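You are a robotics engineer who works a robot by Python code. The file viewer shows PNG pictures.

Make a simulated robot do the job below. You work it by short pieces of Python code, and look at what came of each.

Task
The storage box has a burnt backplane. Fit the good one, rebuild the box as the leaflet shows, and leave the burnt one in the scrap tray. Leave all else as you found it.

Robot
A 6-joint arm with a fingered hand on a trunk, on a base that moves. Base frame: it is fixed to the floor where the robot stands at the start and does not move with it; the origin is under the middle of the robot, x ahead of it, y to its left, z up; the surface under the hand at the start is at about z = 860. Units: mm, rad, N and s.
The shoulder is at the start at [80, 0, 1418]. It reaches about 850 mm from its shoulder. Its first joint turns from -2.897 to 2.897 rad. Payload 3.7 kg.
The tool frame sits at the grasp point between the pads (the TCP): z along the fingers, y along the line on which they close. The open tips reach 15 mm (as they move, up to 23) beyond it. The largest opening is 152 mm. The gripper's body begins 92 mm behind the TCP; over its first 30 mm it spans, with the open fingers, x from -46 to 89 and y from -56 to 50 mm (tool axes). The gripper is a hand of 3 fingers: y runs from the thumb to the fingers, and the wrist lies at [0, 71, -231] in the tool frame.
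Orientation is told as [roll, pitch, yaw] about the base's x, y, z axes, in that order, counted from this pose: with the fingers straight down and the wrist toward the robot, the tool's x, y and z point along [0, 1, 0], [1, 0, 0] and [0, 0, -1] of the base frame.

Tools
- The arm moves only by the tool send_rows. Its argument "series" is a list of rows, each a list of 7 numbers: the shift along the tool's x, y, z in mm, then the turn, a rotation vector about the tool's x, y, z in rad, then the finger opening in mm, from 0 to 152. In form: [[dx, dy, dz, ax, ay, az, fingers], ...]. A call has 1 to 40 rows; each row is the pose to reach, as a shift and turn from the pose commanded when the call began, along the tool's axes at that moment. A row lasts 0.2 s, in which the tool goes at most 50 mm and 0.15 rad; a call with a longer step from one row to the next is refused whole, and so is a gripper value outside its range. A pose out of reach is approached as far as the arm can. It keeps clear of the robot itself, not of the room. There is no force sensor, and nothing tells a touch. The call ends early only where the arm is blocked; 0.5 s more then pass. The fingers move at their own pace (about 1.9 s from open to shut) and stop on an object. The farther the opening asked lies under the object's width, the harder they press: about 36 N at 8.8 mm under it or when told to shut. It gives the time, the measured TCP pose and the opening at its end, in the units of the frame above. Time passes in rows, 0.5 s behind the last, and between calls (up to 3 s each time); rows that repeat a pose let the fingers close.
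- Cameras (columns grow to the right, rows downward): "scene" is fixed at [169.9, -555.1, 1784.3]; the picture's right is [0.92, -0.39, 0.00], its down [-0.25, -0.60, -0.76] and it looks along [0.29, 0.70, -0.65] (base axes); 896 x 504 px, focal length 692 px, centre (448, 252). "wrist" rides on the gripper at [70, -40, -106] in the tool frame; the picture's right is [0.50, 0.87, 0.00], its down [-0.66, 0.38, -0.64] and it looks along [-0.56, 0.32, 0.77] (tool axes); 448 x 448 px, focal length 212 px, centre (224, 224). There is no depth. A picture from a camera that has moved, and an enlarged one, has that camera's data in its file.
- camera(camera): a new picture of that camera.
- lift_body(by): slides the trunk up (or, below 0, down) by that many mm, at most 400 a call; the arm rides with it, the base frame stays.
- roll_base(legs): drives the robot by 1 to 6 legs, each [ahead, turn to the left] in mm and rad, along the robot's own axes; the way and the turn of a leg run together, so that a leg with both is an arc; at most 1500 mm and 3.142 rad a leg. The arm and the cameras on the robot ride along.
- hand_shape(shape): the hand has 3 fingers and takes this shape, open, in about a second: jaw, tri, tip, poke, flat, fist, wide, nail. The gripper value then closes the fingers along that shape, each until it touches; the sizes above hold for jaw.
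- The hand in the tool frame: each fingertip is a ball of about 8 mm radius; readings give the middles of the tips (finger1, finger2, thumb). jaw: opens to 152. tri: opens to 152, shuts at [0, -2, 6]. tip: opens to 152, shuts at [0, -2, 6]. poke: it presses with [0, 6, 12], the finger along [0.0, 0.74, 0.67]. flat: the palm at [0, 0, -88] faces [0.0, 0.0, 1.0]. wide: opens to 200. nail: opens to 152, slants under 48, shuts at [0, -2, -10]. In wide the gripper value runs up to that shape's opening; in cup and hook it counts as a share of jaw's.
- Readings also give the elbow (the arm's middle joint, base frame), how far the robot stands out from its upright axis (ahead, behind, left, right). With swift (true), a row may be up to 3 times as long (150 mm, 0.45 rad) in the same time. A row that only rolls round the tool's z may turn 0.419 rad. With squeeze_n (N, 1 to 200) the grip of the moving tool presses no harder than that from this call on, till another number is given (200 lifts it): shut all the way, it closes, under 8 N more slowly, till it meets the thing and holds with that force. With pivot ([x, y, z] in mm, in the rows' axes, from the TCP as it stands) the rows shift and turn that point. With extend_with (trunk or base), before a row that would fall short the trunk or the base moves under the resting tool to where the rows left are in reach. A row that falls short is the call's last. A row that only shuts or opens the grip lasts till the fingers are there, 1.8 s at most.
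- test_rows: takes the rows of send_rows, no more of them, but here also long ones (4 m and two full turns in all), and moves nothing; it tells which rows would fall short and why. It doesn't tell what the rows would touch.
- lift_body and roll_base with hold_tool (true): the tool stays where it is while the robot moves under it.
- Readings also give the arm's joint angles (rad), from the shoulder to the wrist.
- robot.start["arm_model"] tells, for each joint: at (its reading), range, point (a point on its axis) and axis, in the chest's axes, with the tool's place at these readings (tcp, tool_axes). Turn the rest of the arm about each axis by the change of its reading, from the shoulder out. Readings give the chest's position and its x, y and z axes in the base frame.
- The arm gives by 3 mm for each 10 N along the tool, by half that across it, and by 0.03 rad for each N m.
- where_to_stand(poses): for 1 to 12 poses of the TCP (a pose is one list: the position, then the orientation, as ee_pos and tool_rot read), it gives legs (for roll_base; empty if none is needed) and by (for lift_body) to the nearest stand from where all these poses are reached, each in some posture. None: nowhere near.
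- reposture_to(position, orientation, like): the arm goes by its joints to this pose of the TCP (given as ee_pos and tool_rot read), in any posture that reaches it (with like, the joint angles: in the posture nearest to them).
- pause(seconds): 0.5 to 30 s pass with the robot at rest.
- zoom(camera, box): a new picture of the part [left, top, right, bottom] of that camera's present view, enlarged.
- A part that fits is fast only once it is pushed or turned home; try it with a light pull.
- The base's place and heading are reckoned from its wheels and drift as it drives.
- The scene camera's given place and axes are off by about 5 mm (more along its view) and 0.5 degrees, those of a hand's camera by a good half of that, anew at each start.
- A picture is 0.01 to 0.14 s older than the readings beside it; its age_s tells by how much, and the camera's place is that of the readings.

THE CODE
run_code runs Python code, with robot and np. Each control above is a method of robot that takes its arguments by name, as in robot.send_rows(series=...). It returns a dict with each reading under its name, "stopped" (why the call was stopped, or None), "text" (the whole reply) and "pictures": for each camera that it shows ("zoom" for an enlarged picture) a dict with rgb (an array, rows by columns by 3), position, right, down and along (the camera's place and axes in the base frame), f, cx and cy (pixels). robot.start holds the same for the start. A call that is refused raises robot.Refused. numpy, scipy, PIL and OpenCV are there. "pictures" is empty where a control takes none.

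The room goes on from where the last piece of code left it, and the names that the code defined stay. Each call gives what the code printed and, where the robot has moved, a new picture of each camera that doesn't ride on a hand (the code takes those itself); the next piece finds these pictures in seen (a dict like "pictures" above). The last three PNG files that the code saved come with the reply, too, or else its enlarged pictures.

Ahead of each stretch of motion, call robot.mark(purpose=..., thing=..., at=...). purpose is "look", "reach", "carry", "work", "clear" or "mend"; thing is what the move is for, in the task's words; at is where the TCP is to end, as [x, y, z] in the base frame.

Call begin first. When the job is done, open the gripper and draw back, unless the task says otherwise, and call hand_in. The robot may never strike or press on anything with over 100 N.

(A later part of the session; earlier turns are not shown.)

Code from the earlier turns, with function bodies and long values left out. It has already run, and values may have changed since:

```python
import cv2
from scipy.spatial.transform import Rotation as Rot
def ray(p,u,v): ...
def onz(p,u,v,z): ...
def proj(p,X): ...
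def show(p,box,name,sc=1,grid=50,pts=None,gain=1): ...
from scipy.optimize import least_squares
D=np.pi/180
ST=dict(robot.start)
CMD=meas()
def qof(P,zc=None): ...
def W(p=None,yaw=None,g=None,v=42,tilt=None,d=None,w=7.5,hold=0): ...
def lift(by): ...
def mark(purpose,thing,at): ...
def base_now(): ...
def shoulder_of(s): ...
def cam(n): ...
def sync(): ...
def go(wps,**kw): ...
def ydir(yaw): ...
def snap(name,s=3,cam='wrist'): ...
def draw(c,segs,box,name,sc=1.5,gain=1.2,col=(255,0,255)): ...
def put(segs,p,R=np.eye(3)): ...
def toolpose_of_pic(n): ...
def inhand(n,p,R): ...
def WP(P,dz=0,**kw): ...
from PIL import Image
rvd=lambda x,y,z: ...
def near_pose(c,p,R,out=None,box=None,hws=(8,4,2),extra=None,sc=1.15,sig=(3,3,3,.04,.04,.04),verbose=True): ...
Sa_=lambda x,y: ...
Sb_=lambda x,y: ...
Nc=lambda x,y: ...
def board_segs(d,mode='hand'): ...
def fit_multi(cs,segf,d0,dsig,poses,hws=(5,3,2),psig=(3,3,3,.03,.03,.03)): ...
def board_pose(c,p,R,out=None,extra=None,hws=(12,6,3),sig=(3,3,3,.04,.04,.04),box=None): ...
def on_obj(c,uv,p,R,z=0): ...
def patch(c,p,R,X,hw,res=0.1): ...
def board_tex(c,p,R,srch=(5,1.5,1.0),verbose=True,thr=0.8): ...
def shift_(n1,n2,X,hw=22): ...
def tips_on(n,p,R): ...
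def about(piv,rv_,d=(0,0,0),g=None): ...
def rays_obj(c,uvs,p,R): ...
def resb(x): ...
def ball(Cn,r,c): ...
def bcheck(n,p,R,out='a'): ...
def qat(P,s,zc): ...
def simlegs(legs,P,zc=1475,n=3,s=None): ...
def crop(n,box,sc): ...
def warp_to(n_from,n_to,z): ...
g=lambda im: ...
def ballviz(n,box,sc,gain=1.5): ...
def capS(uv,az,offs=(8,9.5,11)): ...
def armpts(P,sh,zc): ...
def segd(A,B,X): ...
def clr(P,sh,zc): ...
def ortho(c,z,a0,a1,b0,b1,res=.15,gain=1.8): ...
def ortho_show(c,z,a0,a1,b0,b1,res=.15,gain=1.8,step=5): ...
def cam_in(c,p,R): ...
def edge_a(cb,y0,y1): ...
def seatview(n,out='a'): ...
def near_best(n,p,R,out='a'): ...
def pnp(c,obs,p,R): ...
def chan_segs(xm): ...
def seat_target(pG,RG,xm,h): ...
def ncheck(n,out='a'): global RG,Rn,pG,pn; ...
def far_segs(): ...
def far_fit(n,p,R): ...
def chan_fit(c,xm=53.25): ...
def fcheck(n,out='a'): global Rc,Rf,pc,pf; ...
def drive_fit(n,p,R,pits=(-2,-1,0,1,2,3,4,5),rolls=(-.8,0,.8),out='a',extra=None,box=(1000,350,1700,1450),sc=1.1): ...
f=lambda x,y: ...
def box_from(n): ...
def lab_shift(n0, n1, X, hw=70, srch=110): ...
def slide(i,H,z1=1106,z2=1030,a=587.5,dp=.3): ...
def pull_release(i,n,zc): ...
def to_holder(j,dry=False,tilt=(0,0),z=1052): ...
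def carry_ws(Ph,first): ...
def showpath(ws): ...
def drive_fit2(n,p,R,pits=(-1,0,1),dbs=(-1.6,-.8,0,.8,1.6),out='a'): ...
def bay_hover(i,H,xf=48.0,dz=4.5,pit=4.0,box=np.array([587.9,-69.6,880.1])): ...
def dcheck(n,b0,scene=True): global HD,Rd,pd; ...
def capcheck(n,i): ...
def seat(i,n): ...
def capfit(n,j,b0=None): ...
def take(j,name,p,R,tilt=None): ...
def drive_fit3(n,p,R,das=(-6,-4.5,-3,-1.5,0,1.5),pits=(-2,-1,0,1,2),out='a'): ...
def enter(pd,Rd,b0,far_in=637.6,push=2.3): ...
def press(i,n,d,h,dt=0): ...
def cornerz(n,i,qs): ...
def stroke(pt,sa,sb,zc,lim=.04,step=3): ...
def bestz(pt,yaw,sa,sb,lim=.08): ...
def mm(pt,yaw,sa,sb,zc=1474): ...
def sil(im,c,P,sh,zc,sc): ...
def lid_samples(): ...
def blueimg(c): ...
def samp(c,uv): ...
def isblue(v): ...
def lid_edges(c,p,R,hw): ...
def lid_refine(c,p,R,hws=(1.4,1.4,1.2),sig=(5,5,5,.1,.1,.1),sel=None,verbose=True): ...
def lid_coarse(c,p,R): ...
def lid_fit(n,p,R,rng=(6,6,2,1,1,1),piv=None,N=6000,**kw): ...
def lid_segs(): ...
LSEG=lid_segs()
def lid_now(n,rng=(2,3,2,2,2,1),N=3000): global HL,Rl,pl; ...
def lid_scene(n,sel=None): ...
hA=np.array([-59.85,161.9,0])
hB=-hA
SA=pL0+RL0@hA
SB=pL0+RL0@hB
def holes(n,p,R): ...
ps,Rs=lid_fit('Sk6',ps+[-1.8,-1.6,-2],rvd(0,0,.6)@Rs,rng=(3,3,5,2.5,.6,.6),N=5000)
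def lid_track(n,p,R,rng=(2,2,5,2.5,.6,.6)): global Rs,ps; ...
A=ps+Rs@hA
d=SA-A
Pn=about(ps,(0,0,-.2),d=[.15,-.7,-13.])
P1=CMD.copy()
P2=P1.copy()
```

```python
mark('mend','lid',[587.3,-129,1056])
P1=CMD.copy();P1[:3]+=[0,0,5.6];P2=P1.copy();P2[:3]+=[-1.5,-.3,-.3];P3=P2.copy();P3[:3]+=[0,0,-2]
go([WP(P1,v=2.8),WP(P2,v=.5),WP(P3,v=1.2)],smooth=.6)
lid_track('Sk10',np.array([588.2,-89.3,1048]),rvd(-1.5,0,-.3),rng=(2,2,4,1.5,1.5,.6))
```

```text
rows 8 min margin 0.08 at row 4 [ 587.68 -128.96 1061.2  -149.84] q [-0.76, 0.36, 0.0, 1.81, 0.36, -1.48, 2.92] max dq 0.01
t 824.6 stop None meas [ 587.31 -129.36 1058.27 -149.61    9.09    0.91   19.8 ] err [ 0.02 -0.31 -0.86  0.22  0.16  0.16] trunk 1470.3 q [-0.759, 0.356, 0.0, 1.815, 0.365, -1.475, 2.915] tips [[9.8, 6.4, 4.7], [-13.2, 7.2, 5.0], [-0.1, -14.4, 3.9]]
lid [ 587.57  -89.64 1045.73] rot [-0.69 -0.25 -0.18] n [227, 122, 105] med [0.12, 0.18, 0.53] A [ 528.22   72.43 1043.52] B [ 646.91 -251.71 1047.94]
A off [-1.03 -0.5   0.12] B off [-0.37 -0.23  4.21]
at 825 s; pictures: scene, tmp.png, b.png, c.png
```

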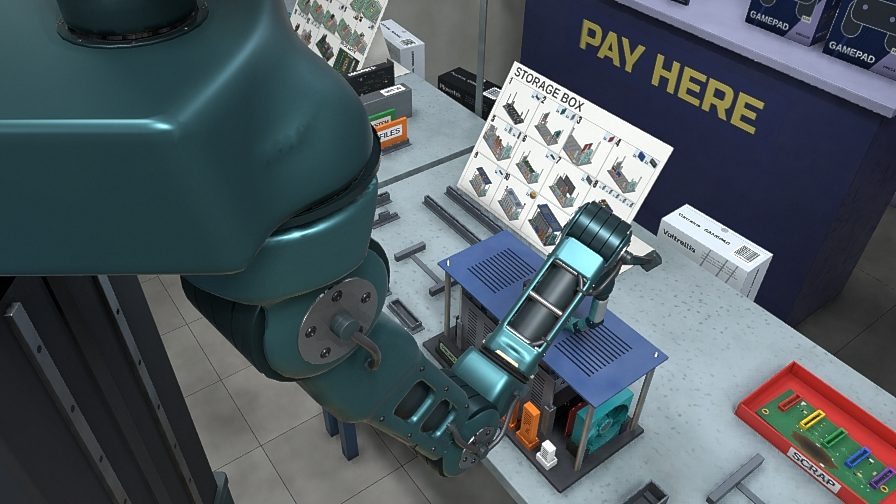

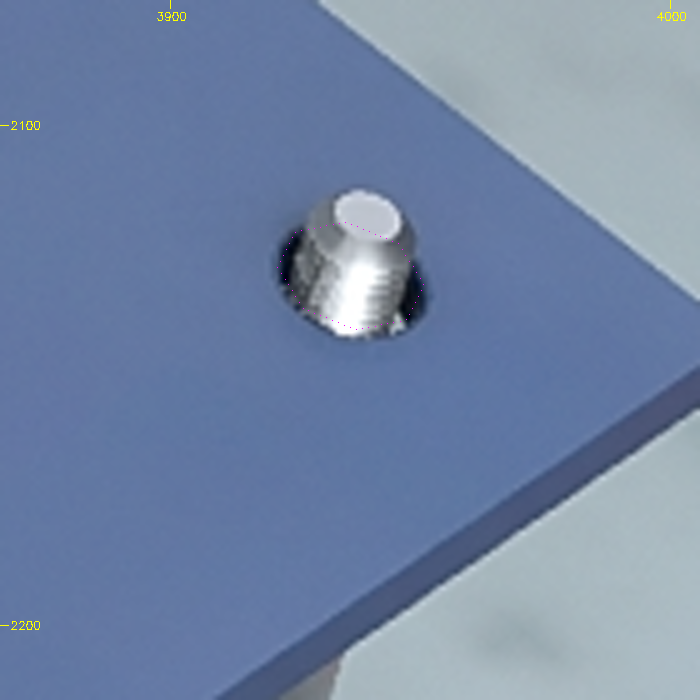

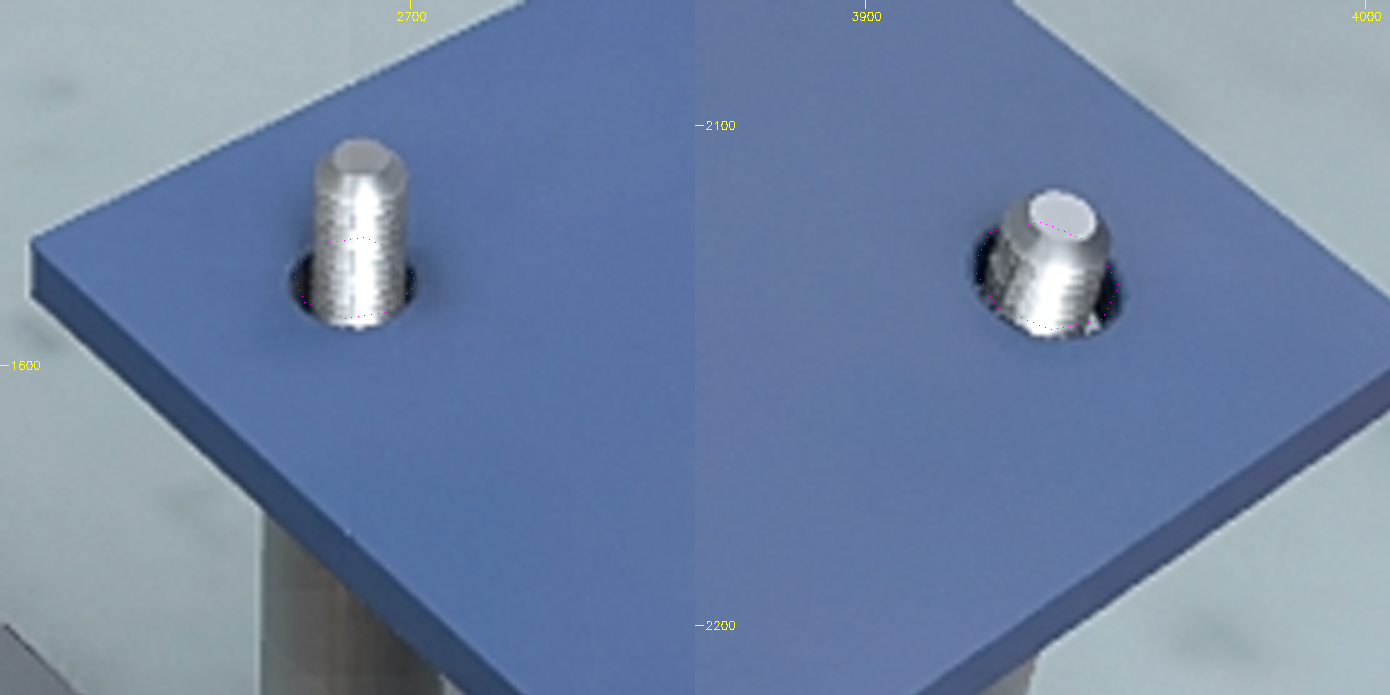

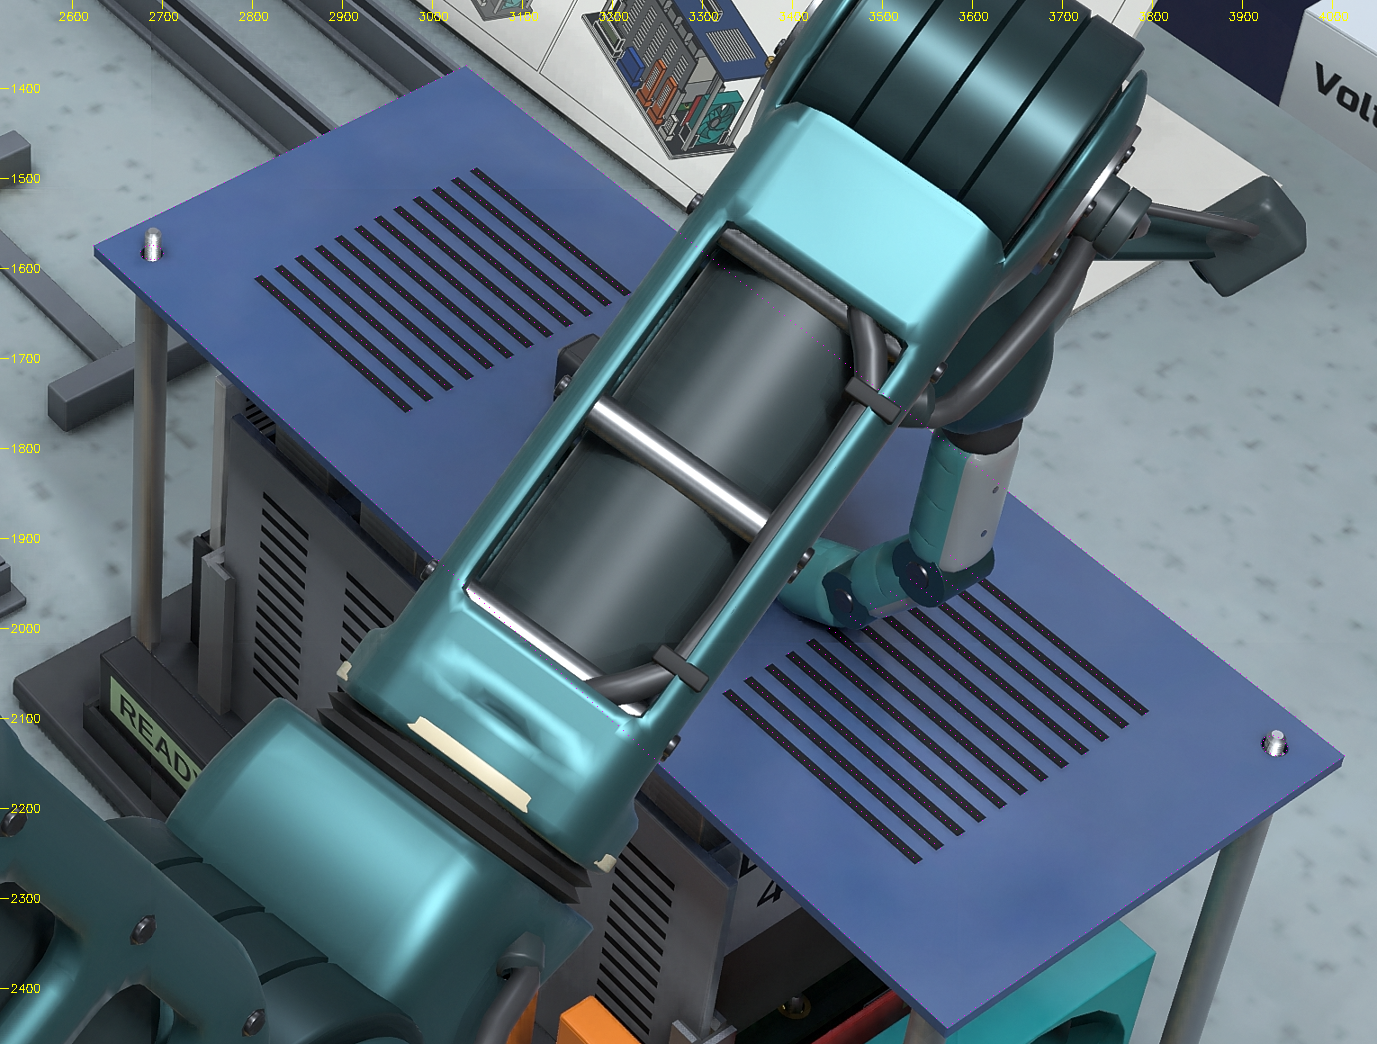

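```python
mark('carry','lid',[587.6,-129,1055.5])
go([W(CMD[:3]+[.3,0,-3.8],v=1.6,hold=1)],smooth=.6)
lid_track('Sk11',np.array([588,-89.4,1043.6]),rvd(0,0,-.25),rng=(1,1,1.5,.6,.6,.4))
assert abs((ps+Rs@hB-SB)[2])<.8
mark('clear','lid',[588,-132,1095])
P=CMD.copy()
go([W(P[:3]+[0,0,1.5],g=20,hold=1),W(P[:3]+[0,-.5,5],g=36,v=3),W(P[:3]+[0,-3,22],v=10)],smooth=.6)
print(ST['finger_gap'])
sh=shoulder_of(base_now())
for zc_ in (1330,1310,1290,1270): print(zc_,[round(float(qof(np.array([580,-646,z,-150,0,0,0]),zc_)[1]),3) for z in (875,910)],[round(float(qof(np.array([506,-645,z,-150,0,0,0]),zc_+110)[1]),3) for z in (875,910)])
for z in (1059,1064,1075,1090): print(z,stroke([647.5,-251,z],sh[0],sh[1],1476,lim=.03,step=1),stroke([529,73,z],sh[0],sh[1],1476,lim=.03,step=1))
```

```text
rows 4 min margin 0.08 at row 0 [ 587.38 -129.04 1058.01 -149.84] q [-0.76, 0.35, 0.0, 1.82, 0.36, -1.47, 2.92] max dq 0.01
t 825.9 stop None meas [ 588.35 -129.25 1056.23 -149.66    9.14    0.8    19.8 ] err [ 0.76 -0.21  0.91  0.18  0.21  0.06] trunk 1470.3 q [-0.757, 0.354, 0.0, 1.806, 0.367, -1.464, 2.911] tips [[9.8, 6.4, 4.7], [-13.2, 7.2, 5.0], [-0.1, -14.4, 3.9]]
lid [ 587.88  -89.7  1043.54] rot [-0.07  0.04 -0.09] n [227, 123, 103] med [0.12, 0.21, 0.55] A [ 528.29   72.29 1043.38] B [ 647.47 -251.7  1043.7 ]
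A off [-0.96 -0.63 -0.02] B off [ 0.19 -0.21 -0.03]
rows 6 min margin 0.07 at row 5 [ 587.59 -132.04 1077.32 -149.84] q [-0.75, 0.38, 0.0, 1.85, 0.36, -1.53, 2.94] max dq 0.03
t 827.6 stop None meas [ 588.11 -132.33 1077.05 -149.66    9.08    0.73   36.7 ] err [ 0.52 -0.28 -0.28  0.17  0.15 -0.02] trunk 1470.3 q [-0.75, 0.382, 0.0, 1.85, 0.368, -1.532, 2.93] tips [[21.7, 13.0, 6.5], [-23.0, 12.8, 6.2], [0.2, -26.0, 6.6]]
36.7
1330 [0.013, 0.134] [-0.087, 0.106]
1310 [0.085, 0.195] [0.029, 0.204]
1290 [0.15, 0.249] [0.131, 0.297]
1270 [0.209, 0.298] [0.228, 0.384]
1059 (90, -169) (93, -130)
1064 (89, -169) (90, -129)
1075 (85, -169) (86, -129)
1090 (80, -168) (82, -129)
at 828 s; pictures: scene, tmp.png, b.png, c.png
```

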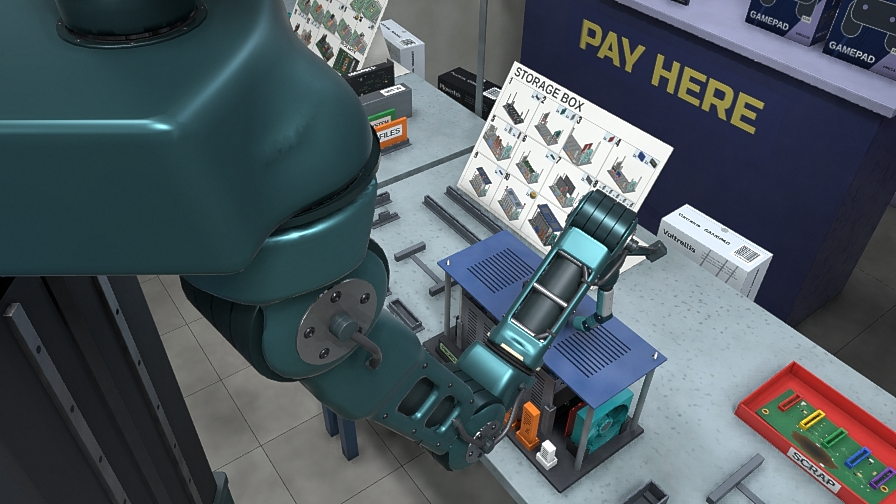

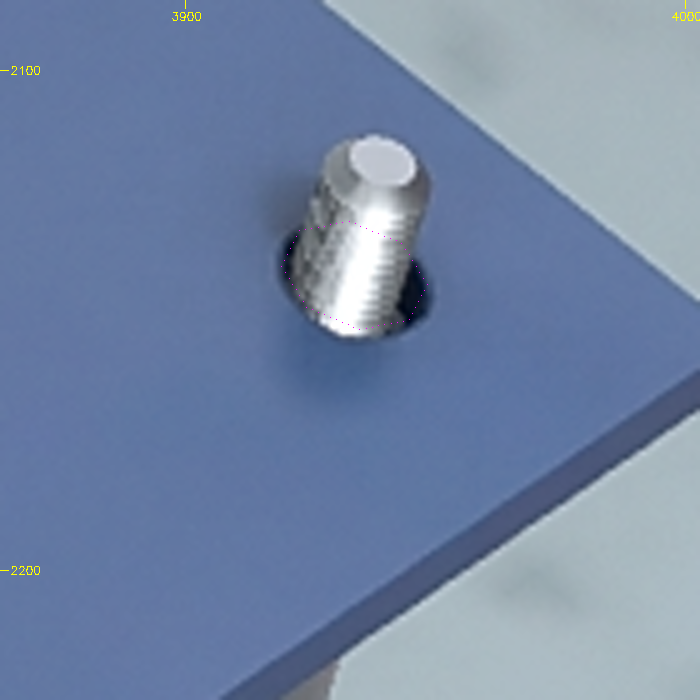

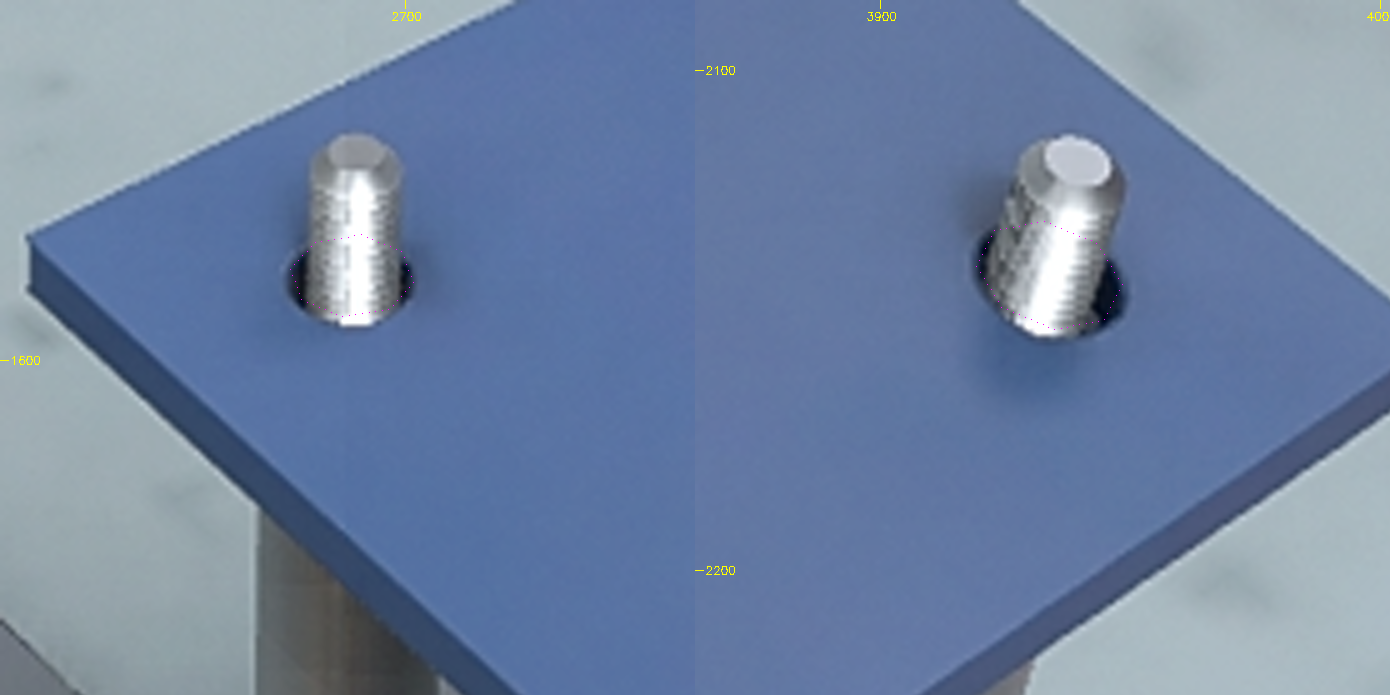

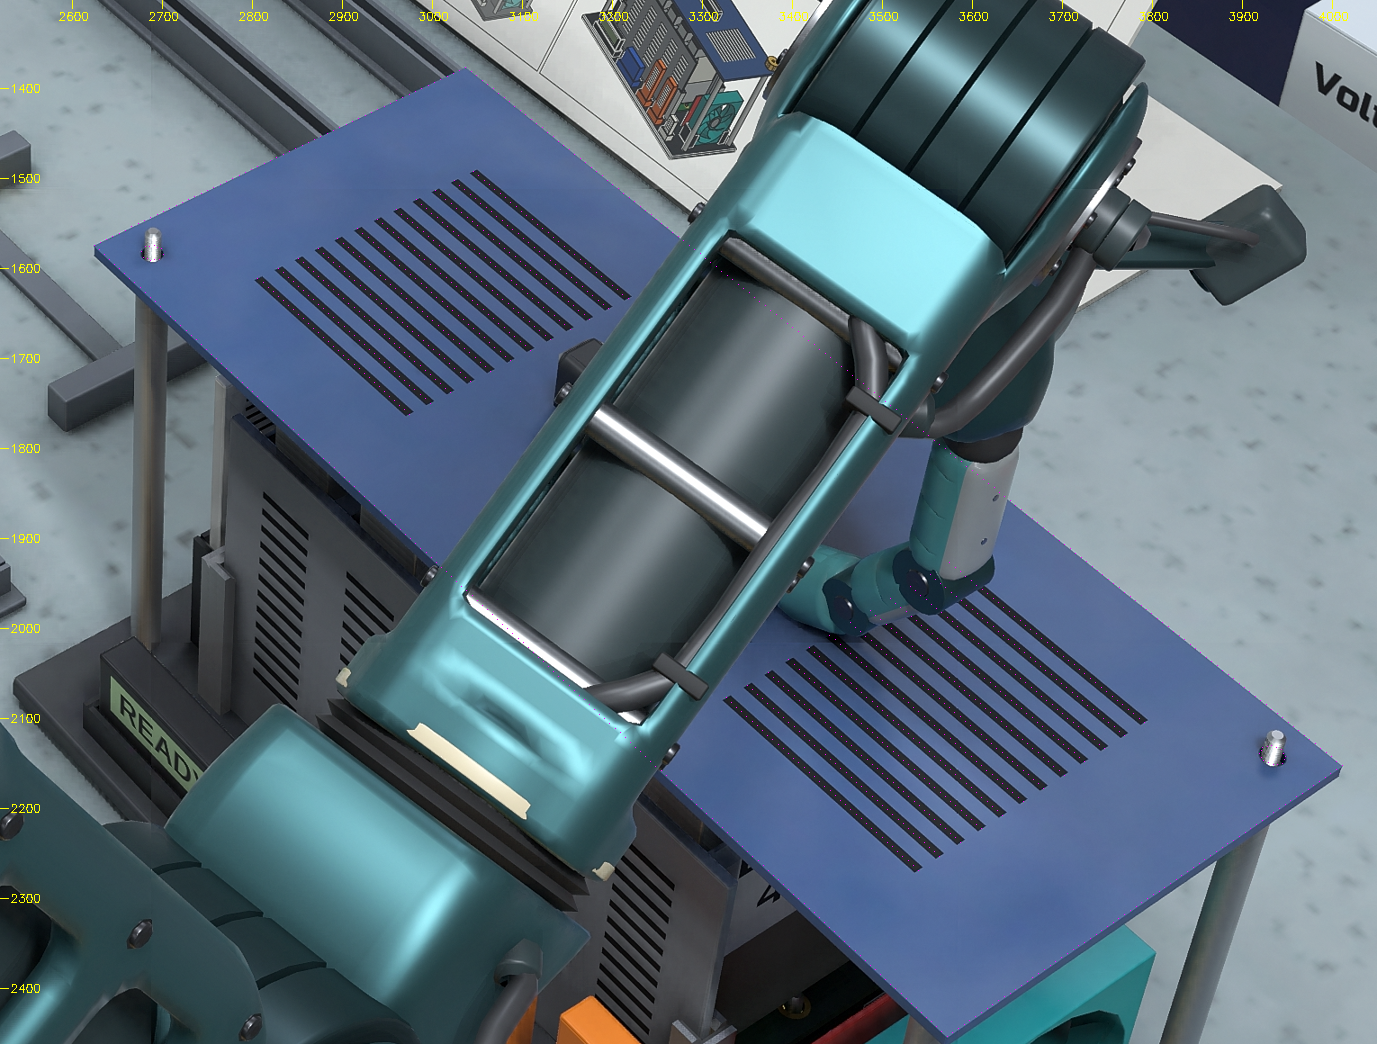

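```python
c=cam('e1b');nB0=onz(c,1000+735/1.1,350+110/1.1,876.2);nA0=onz(c,1000+681/1.1,350+466/1.1,876.2);print(nB0,nA0)
c=cam('k1');print(onz(c,2530,1490,876.2),onz(c,2517,1754,876.2))
dzT=1300-ST['chest position'][2]
T=np.r_[nB0[:2],0]+2.3*ydir(-150)
mark('reach','thumb nut',[T[0],T[1],875.4])
go([W([588,-136,1095],v=14),W([590,-200,1105],tilt=[0,0],yaw=-150,g=36,v=30),W([584,-560,1090]),W([T[0],T[1],903-dzT],v=25)])
lift(dzT);sync();print(CMD)
snap('u0',6);c=cam('u0');u=proj(c,nB0);show(c,(u[0]-400,u[1]-300,u[0]+400,u[1]+500),'a',sc=1.4,grid=100,pts=[u])
lid_track('Sk12',ps,Rs,rng=(1,1,1,.4,.4,.4))
```

```text
[ 583.41 -645.77  876.2 ] [ 509.16 -644.01  876.2 ]
[ 583.53 -646.73  876.2 ] [ 509.23 -644.91  876.2 ]
rows 18 min margin 0.06 at row 1 [ 588.03 -139.03 1091.7  -149.85] q [-0.74, 0.4, 0.0, 1.88, 0.36, -1.59, 2.94] max dq 0.16
t 832.2 stop None meas [ 579.55 -645.31 1071.41 -150.1    -0.02    0.12   36.5 ] err [-1.87  1.61 -1.89 -0.1  -0.02  0.12] trunk 1470.8 q [0.237, 0.955, 0.0, 0.749, 0.679, -1.545, 1.813] tips [[21.7, 13.0, 6.5], [-23.0, 12.8, 6.2], [0.2, -26.0, 6.6]]
t 834.9 stop None meas [ 581.29 -645.2   902.72 -150.1    -0.15    0.02   36.5 ] err [-0.13  1.72 -0.28 -0.1  -0.15  0.02] trunk 1303.5 q [0.237, 0.958, 0.0, 0.738, 0.679, -1.536, 1.806] tips [[21.7, 13.0, 6.5], [-23.0, 12.8, 6.2], [0.2, -26.0, 6.6]]
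[ 579.97 -645.72  901.71 -149.99   -0.     -0.01   36.  ]
lid [ 587.55  -88.45 1043.59] rot [-0.08  0.05 -0.19] n [240, 144, 137] med [0.18, 0.23, 0.5] A [ 528.25   73.65 1043.42] B [ 646.85 -250.55 1043.75]
A off [-1.    0.72  0.02] B off [-0.43  0.93  0.03]
at 835 s; pictures: scene, tmp.png, b.png, c.png
```

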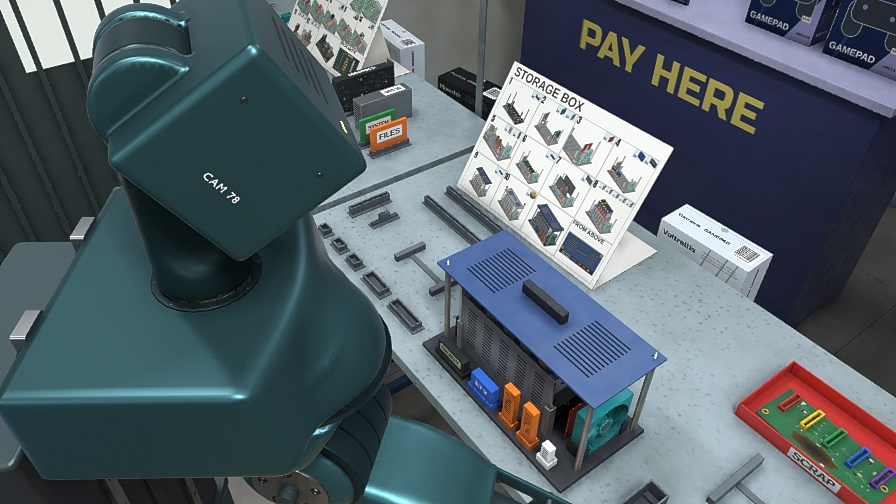

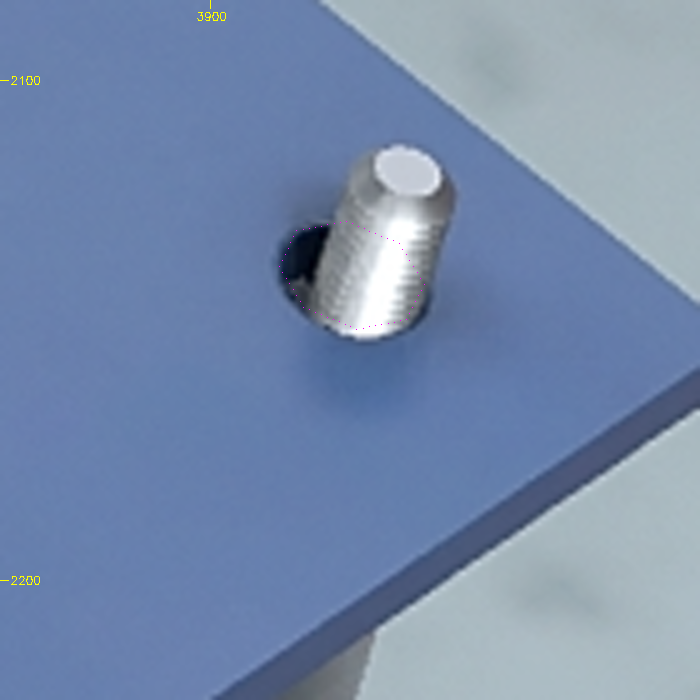

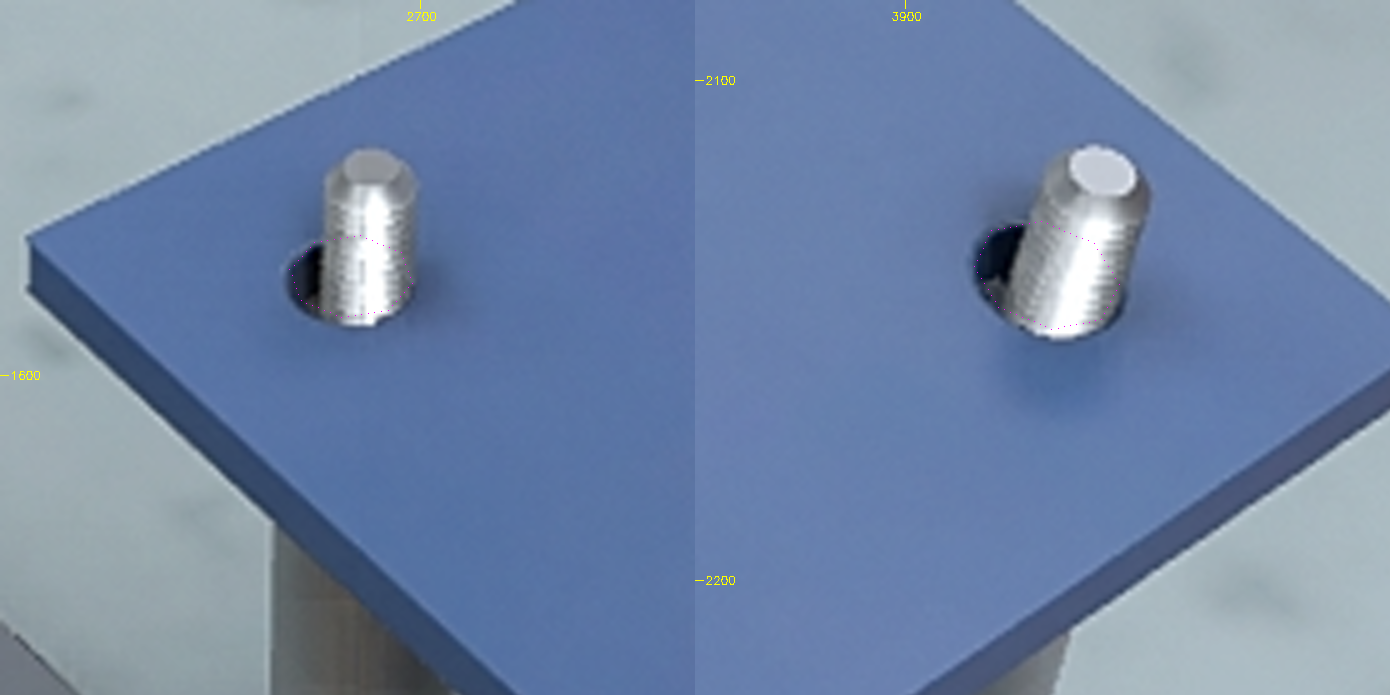

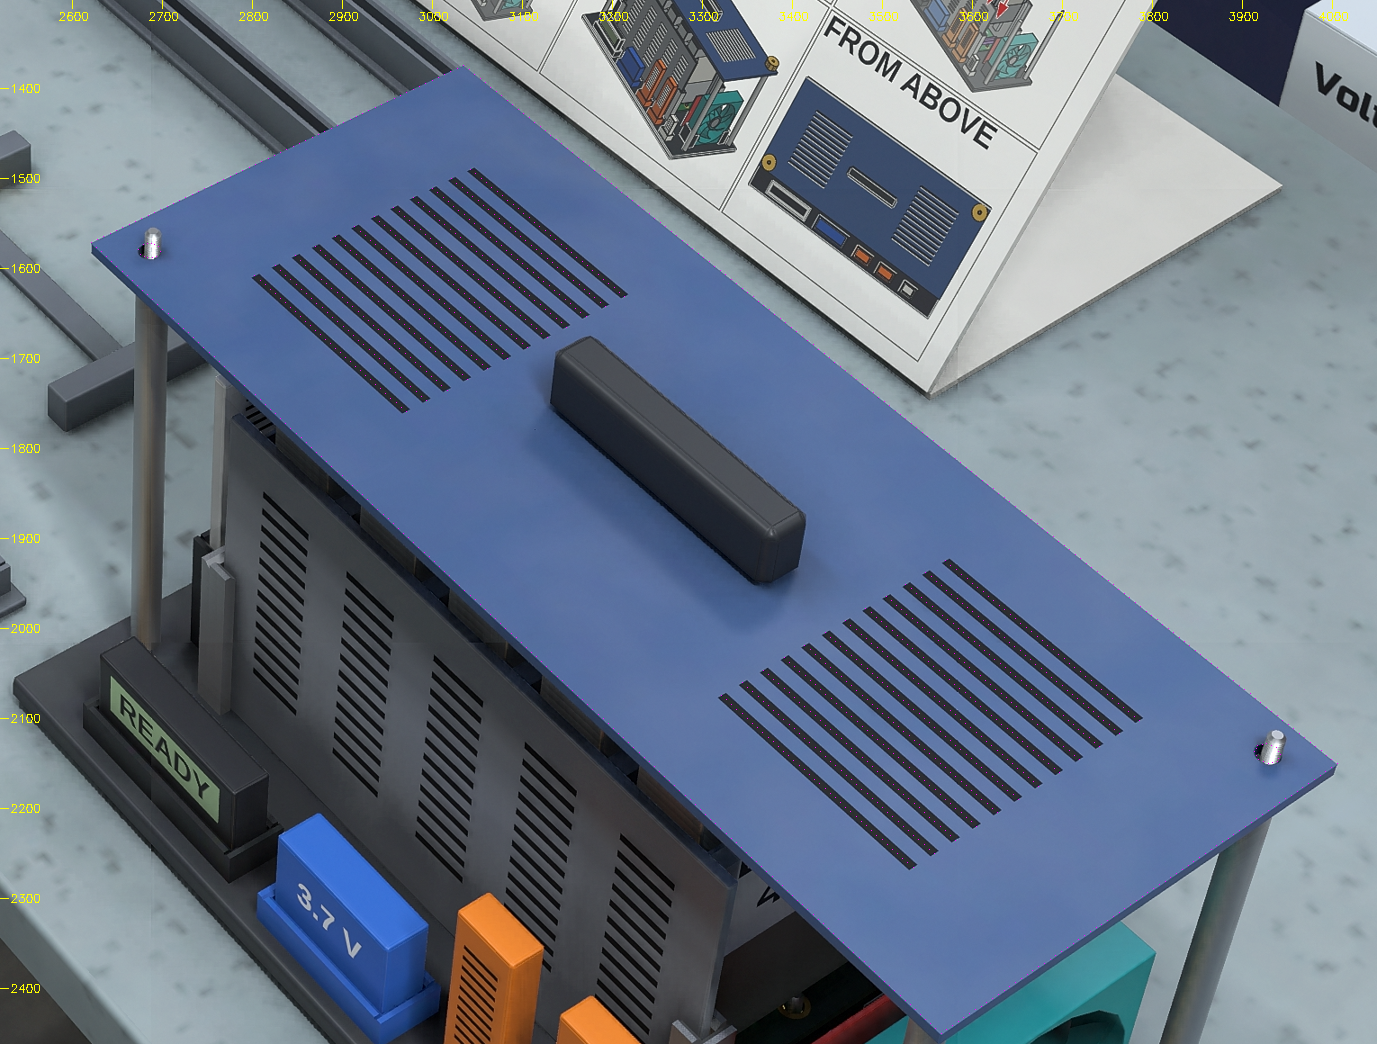

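```python
c=cam('u0');u=proj(c,nB0);show(c,(u[0]-400,u[1]-300,u[0]+400,u[1]+500),'a',sc=1.4,grid=100,pts=[u])
Image.fromarray(ortho_show(c,876.2,560,610,-670,-620,.05,1.0,step=2)).save('b.png')
c2=cam('pB');Image.fromarray(c2['rgb']).save('c.png');print(toolpose_of_pic('u0')[0])
```

```text
[ 581.22 -645.21  902.6 ]
at 835 s; pictures: a.png, b.png, c.png
```

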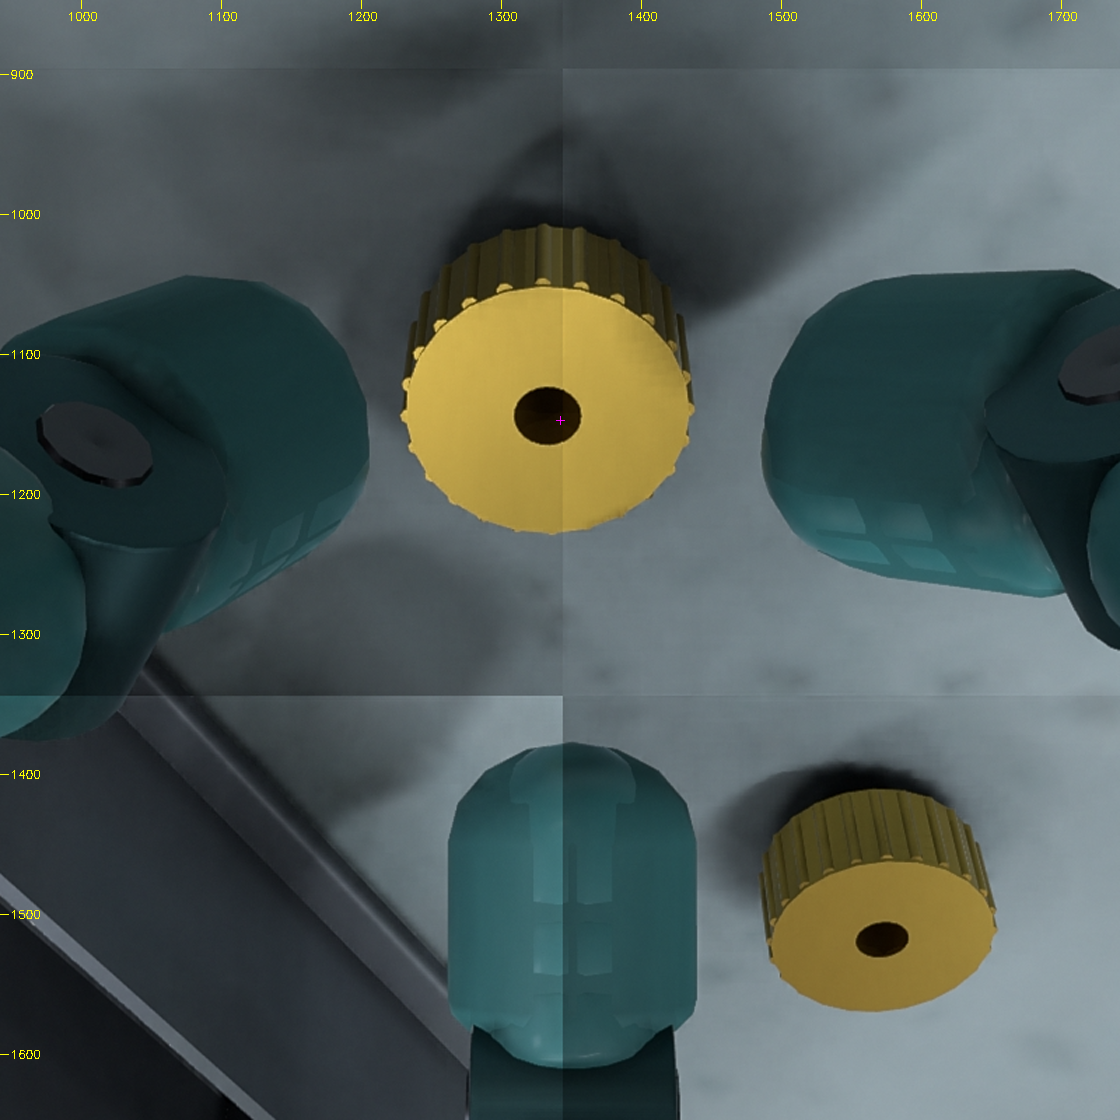

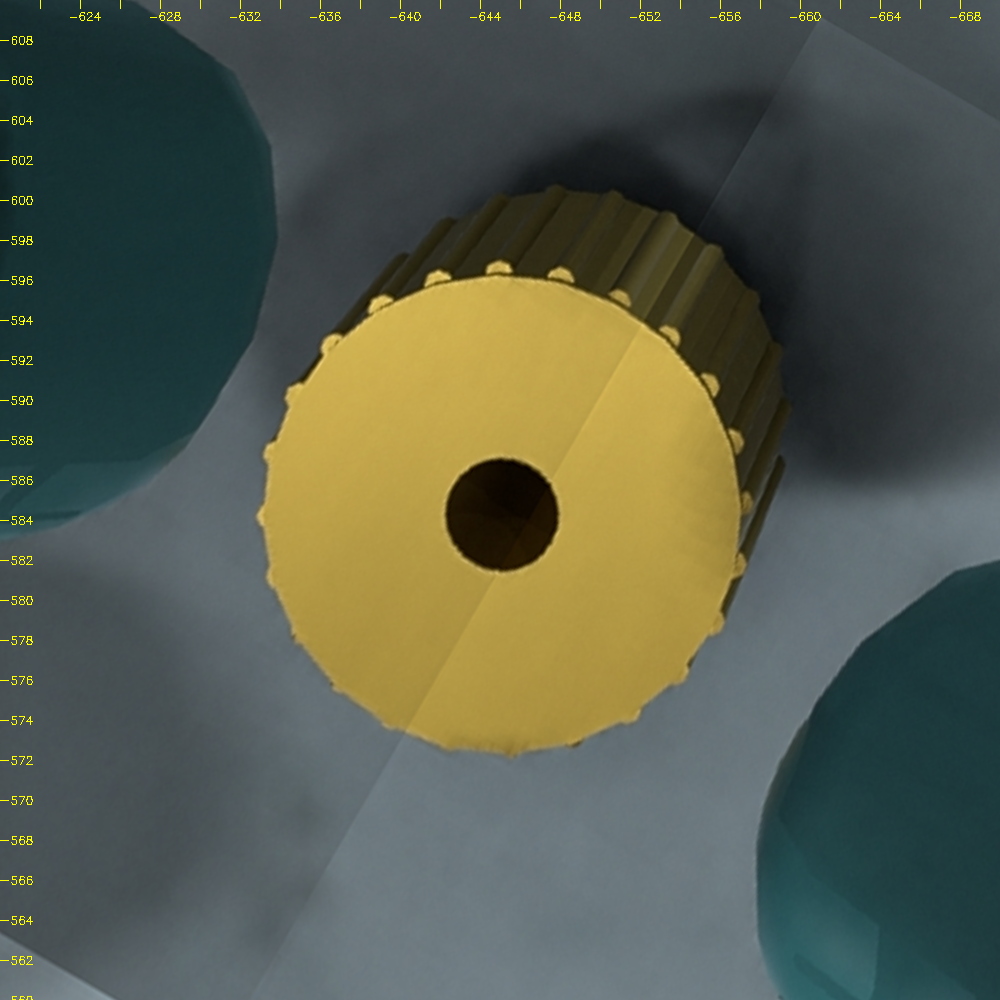

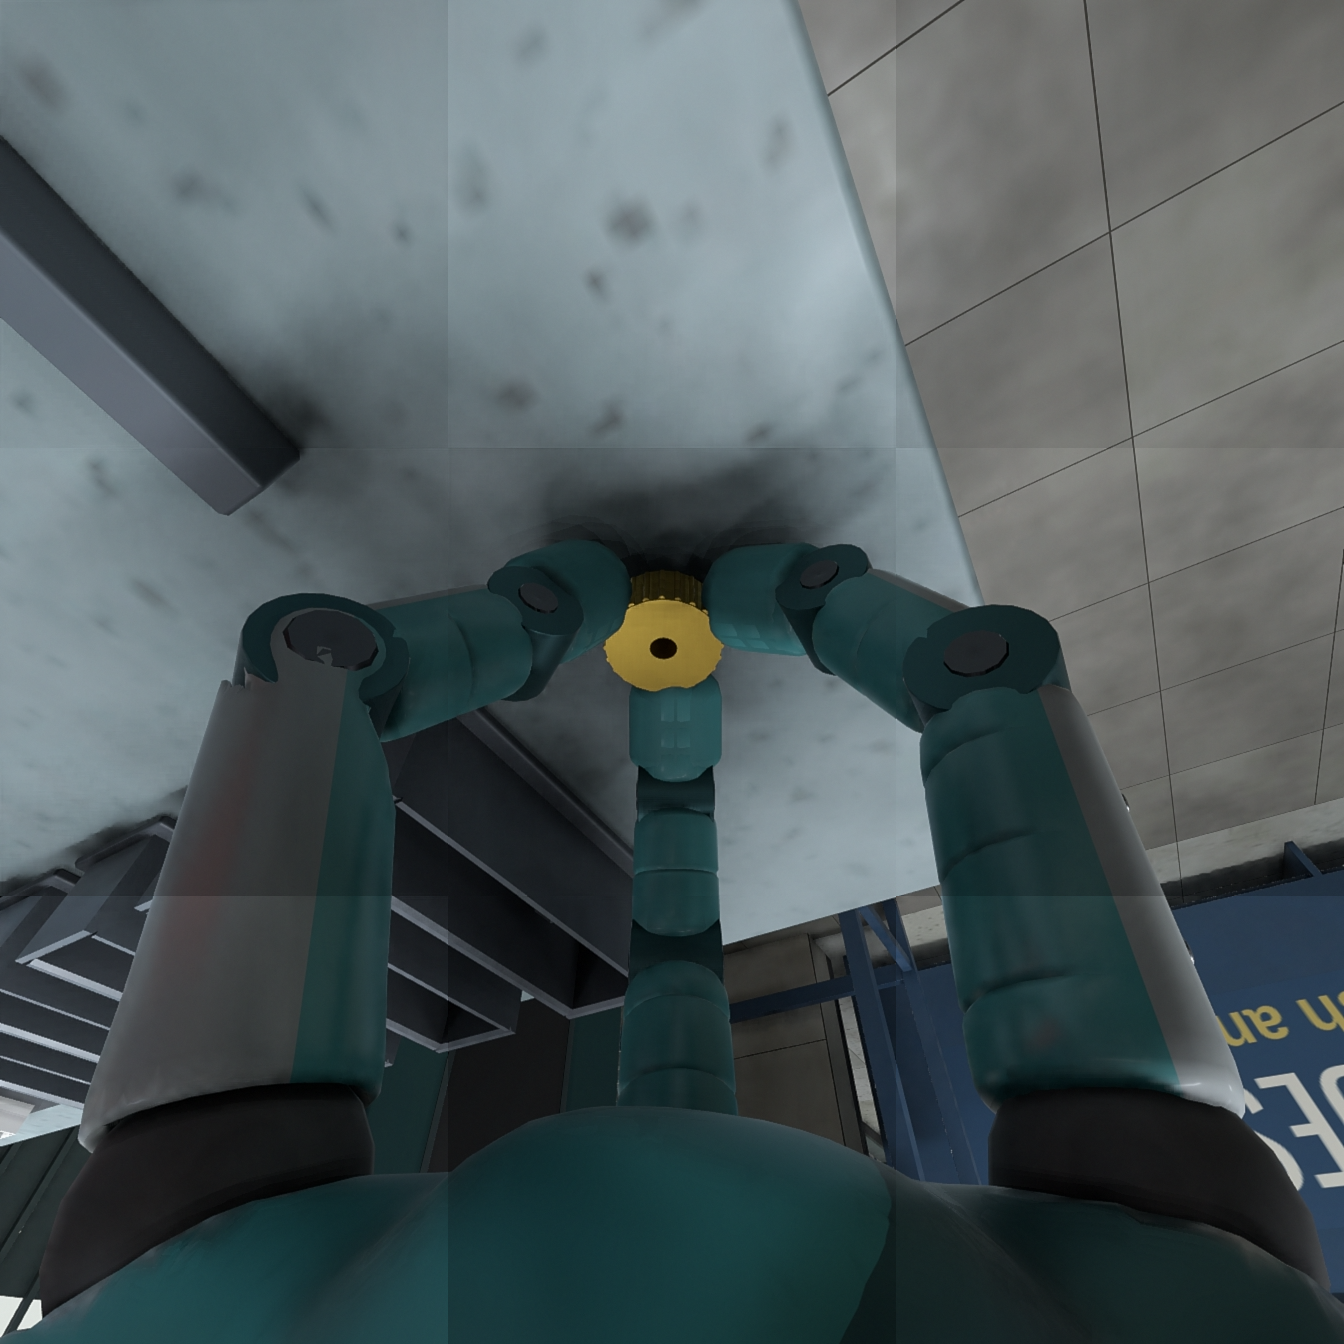

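```python
def nut_fit(n,p,R=np.eye(3),sigz=3,sigt=.06,out=None,RN=12.0,verbose=True):
    c=cam(n);p=np.array(p,float);p0=p.copy();R0_=R.copy();x=np.zeros(5)
    f=lambda x:(p0+x[:3],Rot.from_rotvec([x[3],x[4],0]).as_matrix()@R0_)
    # centre on the dark hole first
    G=np.stack(np.meshgrid(np.arange(-8,8.01,.1),np.arange(-8,8.01,.1),indexing='ij'),-1);v=samp(c,proj(c,np.c_[G.reshape(-1,2),np.zeros(G.size//2)].reshape(*G.shape[:2],3)@R.T+p))[...,0]
    k=np.linalg.norm(G,axis=2)[40:-40,40:-40];ker=np.where(k<2.6,-1/(k<2.6).sum(),np.where((k>3.1)&(k<4),1/((k>3.1)&(k<4)).sum(),0)).astype('f4')
    r=cv2.filter2D(v.astype('f4'),-1,ker);r[np.linalg.norm(G,axis=2)>5.5]=-1e9;i,j=np.unravel_index(r.argmax(),r.shape);x[:3]=R@np.r_[G[i,j],0]
    th=np.arange(0,360,1.5)*D;U_=np.c_[np.cos(th),np.sin(th),0*th]
    for it in range(4):
        p,R=f(x);obs=[]
        for r0,r1,rad in ((10.3,13.6,RN),(4.2,1.8,2.8)):
            s=np.linspace(r0,r1,67);v=samp(c,proj(c,(U_[:,None]*s[None,:,None])@R.T+p))
            for k in range(len(th)):
                a=v[k,:5].mean(0);d=np.linalg.norm(v[k]-a,axis=1)
                if a[0]<a[2]*1.02 or d.max()<35: continue
                g=np.gradient(d);j=np.nonzero(g>.45*g.max())[0][0]
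                while j+1<len(g) and g[j+1]>g[j]: j+=1
                lo,hi=max(j-3,0),min(j+4,67);w=np.clip(g[lo:hi],0,None);obs.append((proj(c,p+R@U_[k]*((w*s[lo:hi]).sum()/w.sum())),rad))
        q=np.array([o[0] for o in obs]);rad=np.array([o[1] for o in obs])
        dirs=np.array([ray(c,*u)[1] for u in q]);o=c['position']
        def res(x):
            p,R=f(x);t=((p-o)@R[:,2])/(dirs@R[:,2]);return np.linalg.norm(o+dirs*t[:,None]-p,axis=1)-rad
        for k in range(6):
            r=res(x);sc=.3 if it==0 and k<3 else .07;w=1/np.sqrt(1+(r/np.where((r>0)&(rad>5),sc*.6,sc*1.5))**2)*np.where(rad>5,1,.4)
            x=least_squares(lambda x:np.r_[res(x)*w/.15,x[2]/sigz,x[3:]/sigt],x,x_scale=[1,1,1,.01,.01]).x
    p,R=f(x);r=res(x)
    if verbose: print('nut top',p,'tilt',Rot.from_matrix(R).as_rotvec()[:2]/D,'n',len(r),'med %.3f'%np.median(np.abs(r[rad>5])),'hole %.3f'%np.median(r[rad<5]),'bottom',p-15*R[:,2])
    if out:
        sg=[[[r_*np.cos(t),r_*np.sin(t),z],[r_*np.cos(t+.26),r_*np.sin(t+.26),z]] for r_,z in ((RN,0),(2.8,0),(RN,-15)) for t in np.arange(24)*15*D]
        u=proj(c,p);h=22*c['f']/np.linalg.norm(p-c['position']);draw(c,put(np.array(sg),p,R),(u[0]-1.5*h,u[1]-2*h,u[0]+1.5*h,u[1]+h),out,sc=330/h,gain=1.2)
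    return p,R
pn,Rn=nut_fit('u0',[584.3,-645.1,876.2],out='a')
nut_fit('u0',[509.5,-644,876.2]);nut_fit('k1',[583.5,-646.7,876.2]);nut_fit('e1b',nB0)
for k,g0 in (('pB',[582,-644,876.2]),('pA',[507,-646,876.2]),('nB10',[647.5,-251.2,1060]),('nB11',[647.5,-251.2,1061]),('nB12',[647.5,-251.2,1062]),('nA1',[529,73,1058.3]),('nA4',[529,73,1062])):
    p_,R_=nut_fit(k,g0);print('  ',k,'in hand',inhand(k,p_,R_)[0])
```

```text
nut top [ 584.3 -645.1  876.2] tilt [0. 0.] n 480 med 0.101 hole 0.020 bottom [ 584.3 -645.1  861.2]
nut top [ 508.74 -642.87  874.91] tilt [-0.14 -0.24] n 480 med 0.047 hole 0.059 bottom [ 508.81 -642.91  859.91]
nut top [ 581.98 -647.27  875.1 ] tilt [-0.31 -0.52] n 480 med 0.052 hole 0.085 bottom [ 582.12 -647.36  860.1 ]
nut top [ 583.41 -645.77  876.2 ] tilt [0. 0.] n 480 med 0.096 hole 0.085 bottom [ 583.41 -645.77  861.2 ]
nut top [ 581.42 -645.71  874.8 ] tilt [-0.33  0.28] n 480 med 0.087 hole 0.067 bottom [ 581.35 -645.8   859.8 ]
   pB in hand [-1.35 -1.8   0.65]
nut top [ 506.99 -642.89  874.04] tilt [ 0.46 -0.68] n 472 med 0.186 hole 0.100 bottom [ 507.17 -642.77  859.04]
   pA in hand [-2.83 -2.5   1.32]
nut top [ 647.25 -251.28 1059.53] tilt [ 0.88 -0.21] n 462 med 0.148 hole 0.065 bottom [ 647.31 -251.05 1044.54]
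   nB10 in hand [-1.1  -2.39  2.14]
nut top [ 647.43 -251.49 1059.67] tilt [ 0.65 -0.62] n 471 med 0.194 hole 0.071 bottom [ 647.59 -251.32 1044.67]
   nB11 in hand [-1.86 -3.69  1.64]
nut top [ 645.22 -253.49 1060.47] tilt [4.08 0.4 ] n 480 med 0.444 hole 0.185 bottom [ 645.11 -252.42 1045.51]
   nB12 in hand [-3.48 -1.11  3.37]
nut top [ 528.83   70.1  1054.1 ] tilt [ 3.68 -0.4 ] n 429 med 0.415 hole 0.257 bottom [ 528.93   71.06 1039.13]
   nA1 in hand [-3.22 -0.55  3.35]
nut top [ 529.22   60.47 1049.45] tilt [5.1  3.78] n 168 med 0.404 hole 1.291 bottom [ 528.23   61.8  1034.54]
   nA4 in hand [-13.11   1.89  14.59]
at 835 s; pictures: a.png
```

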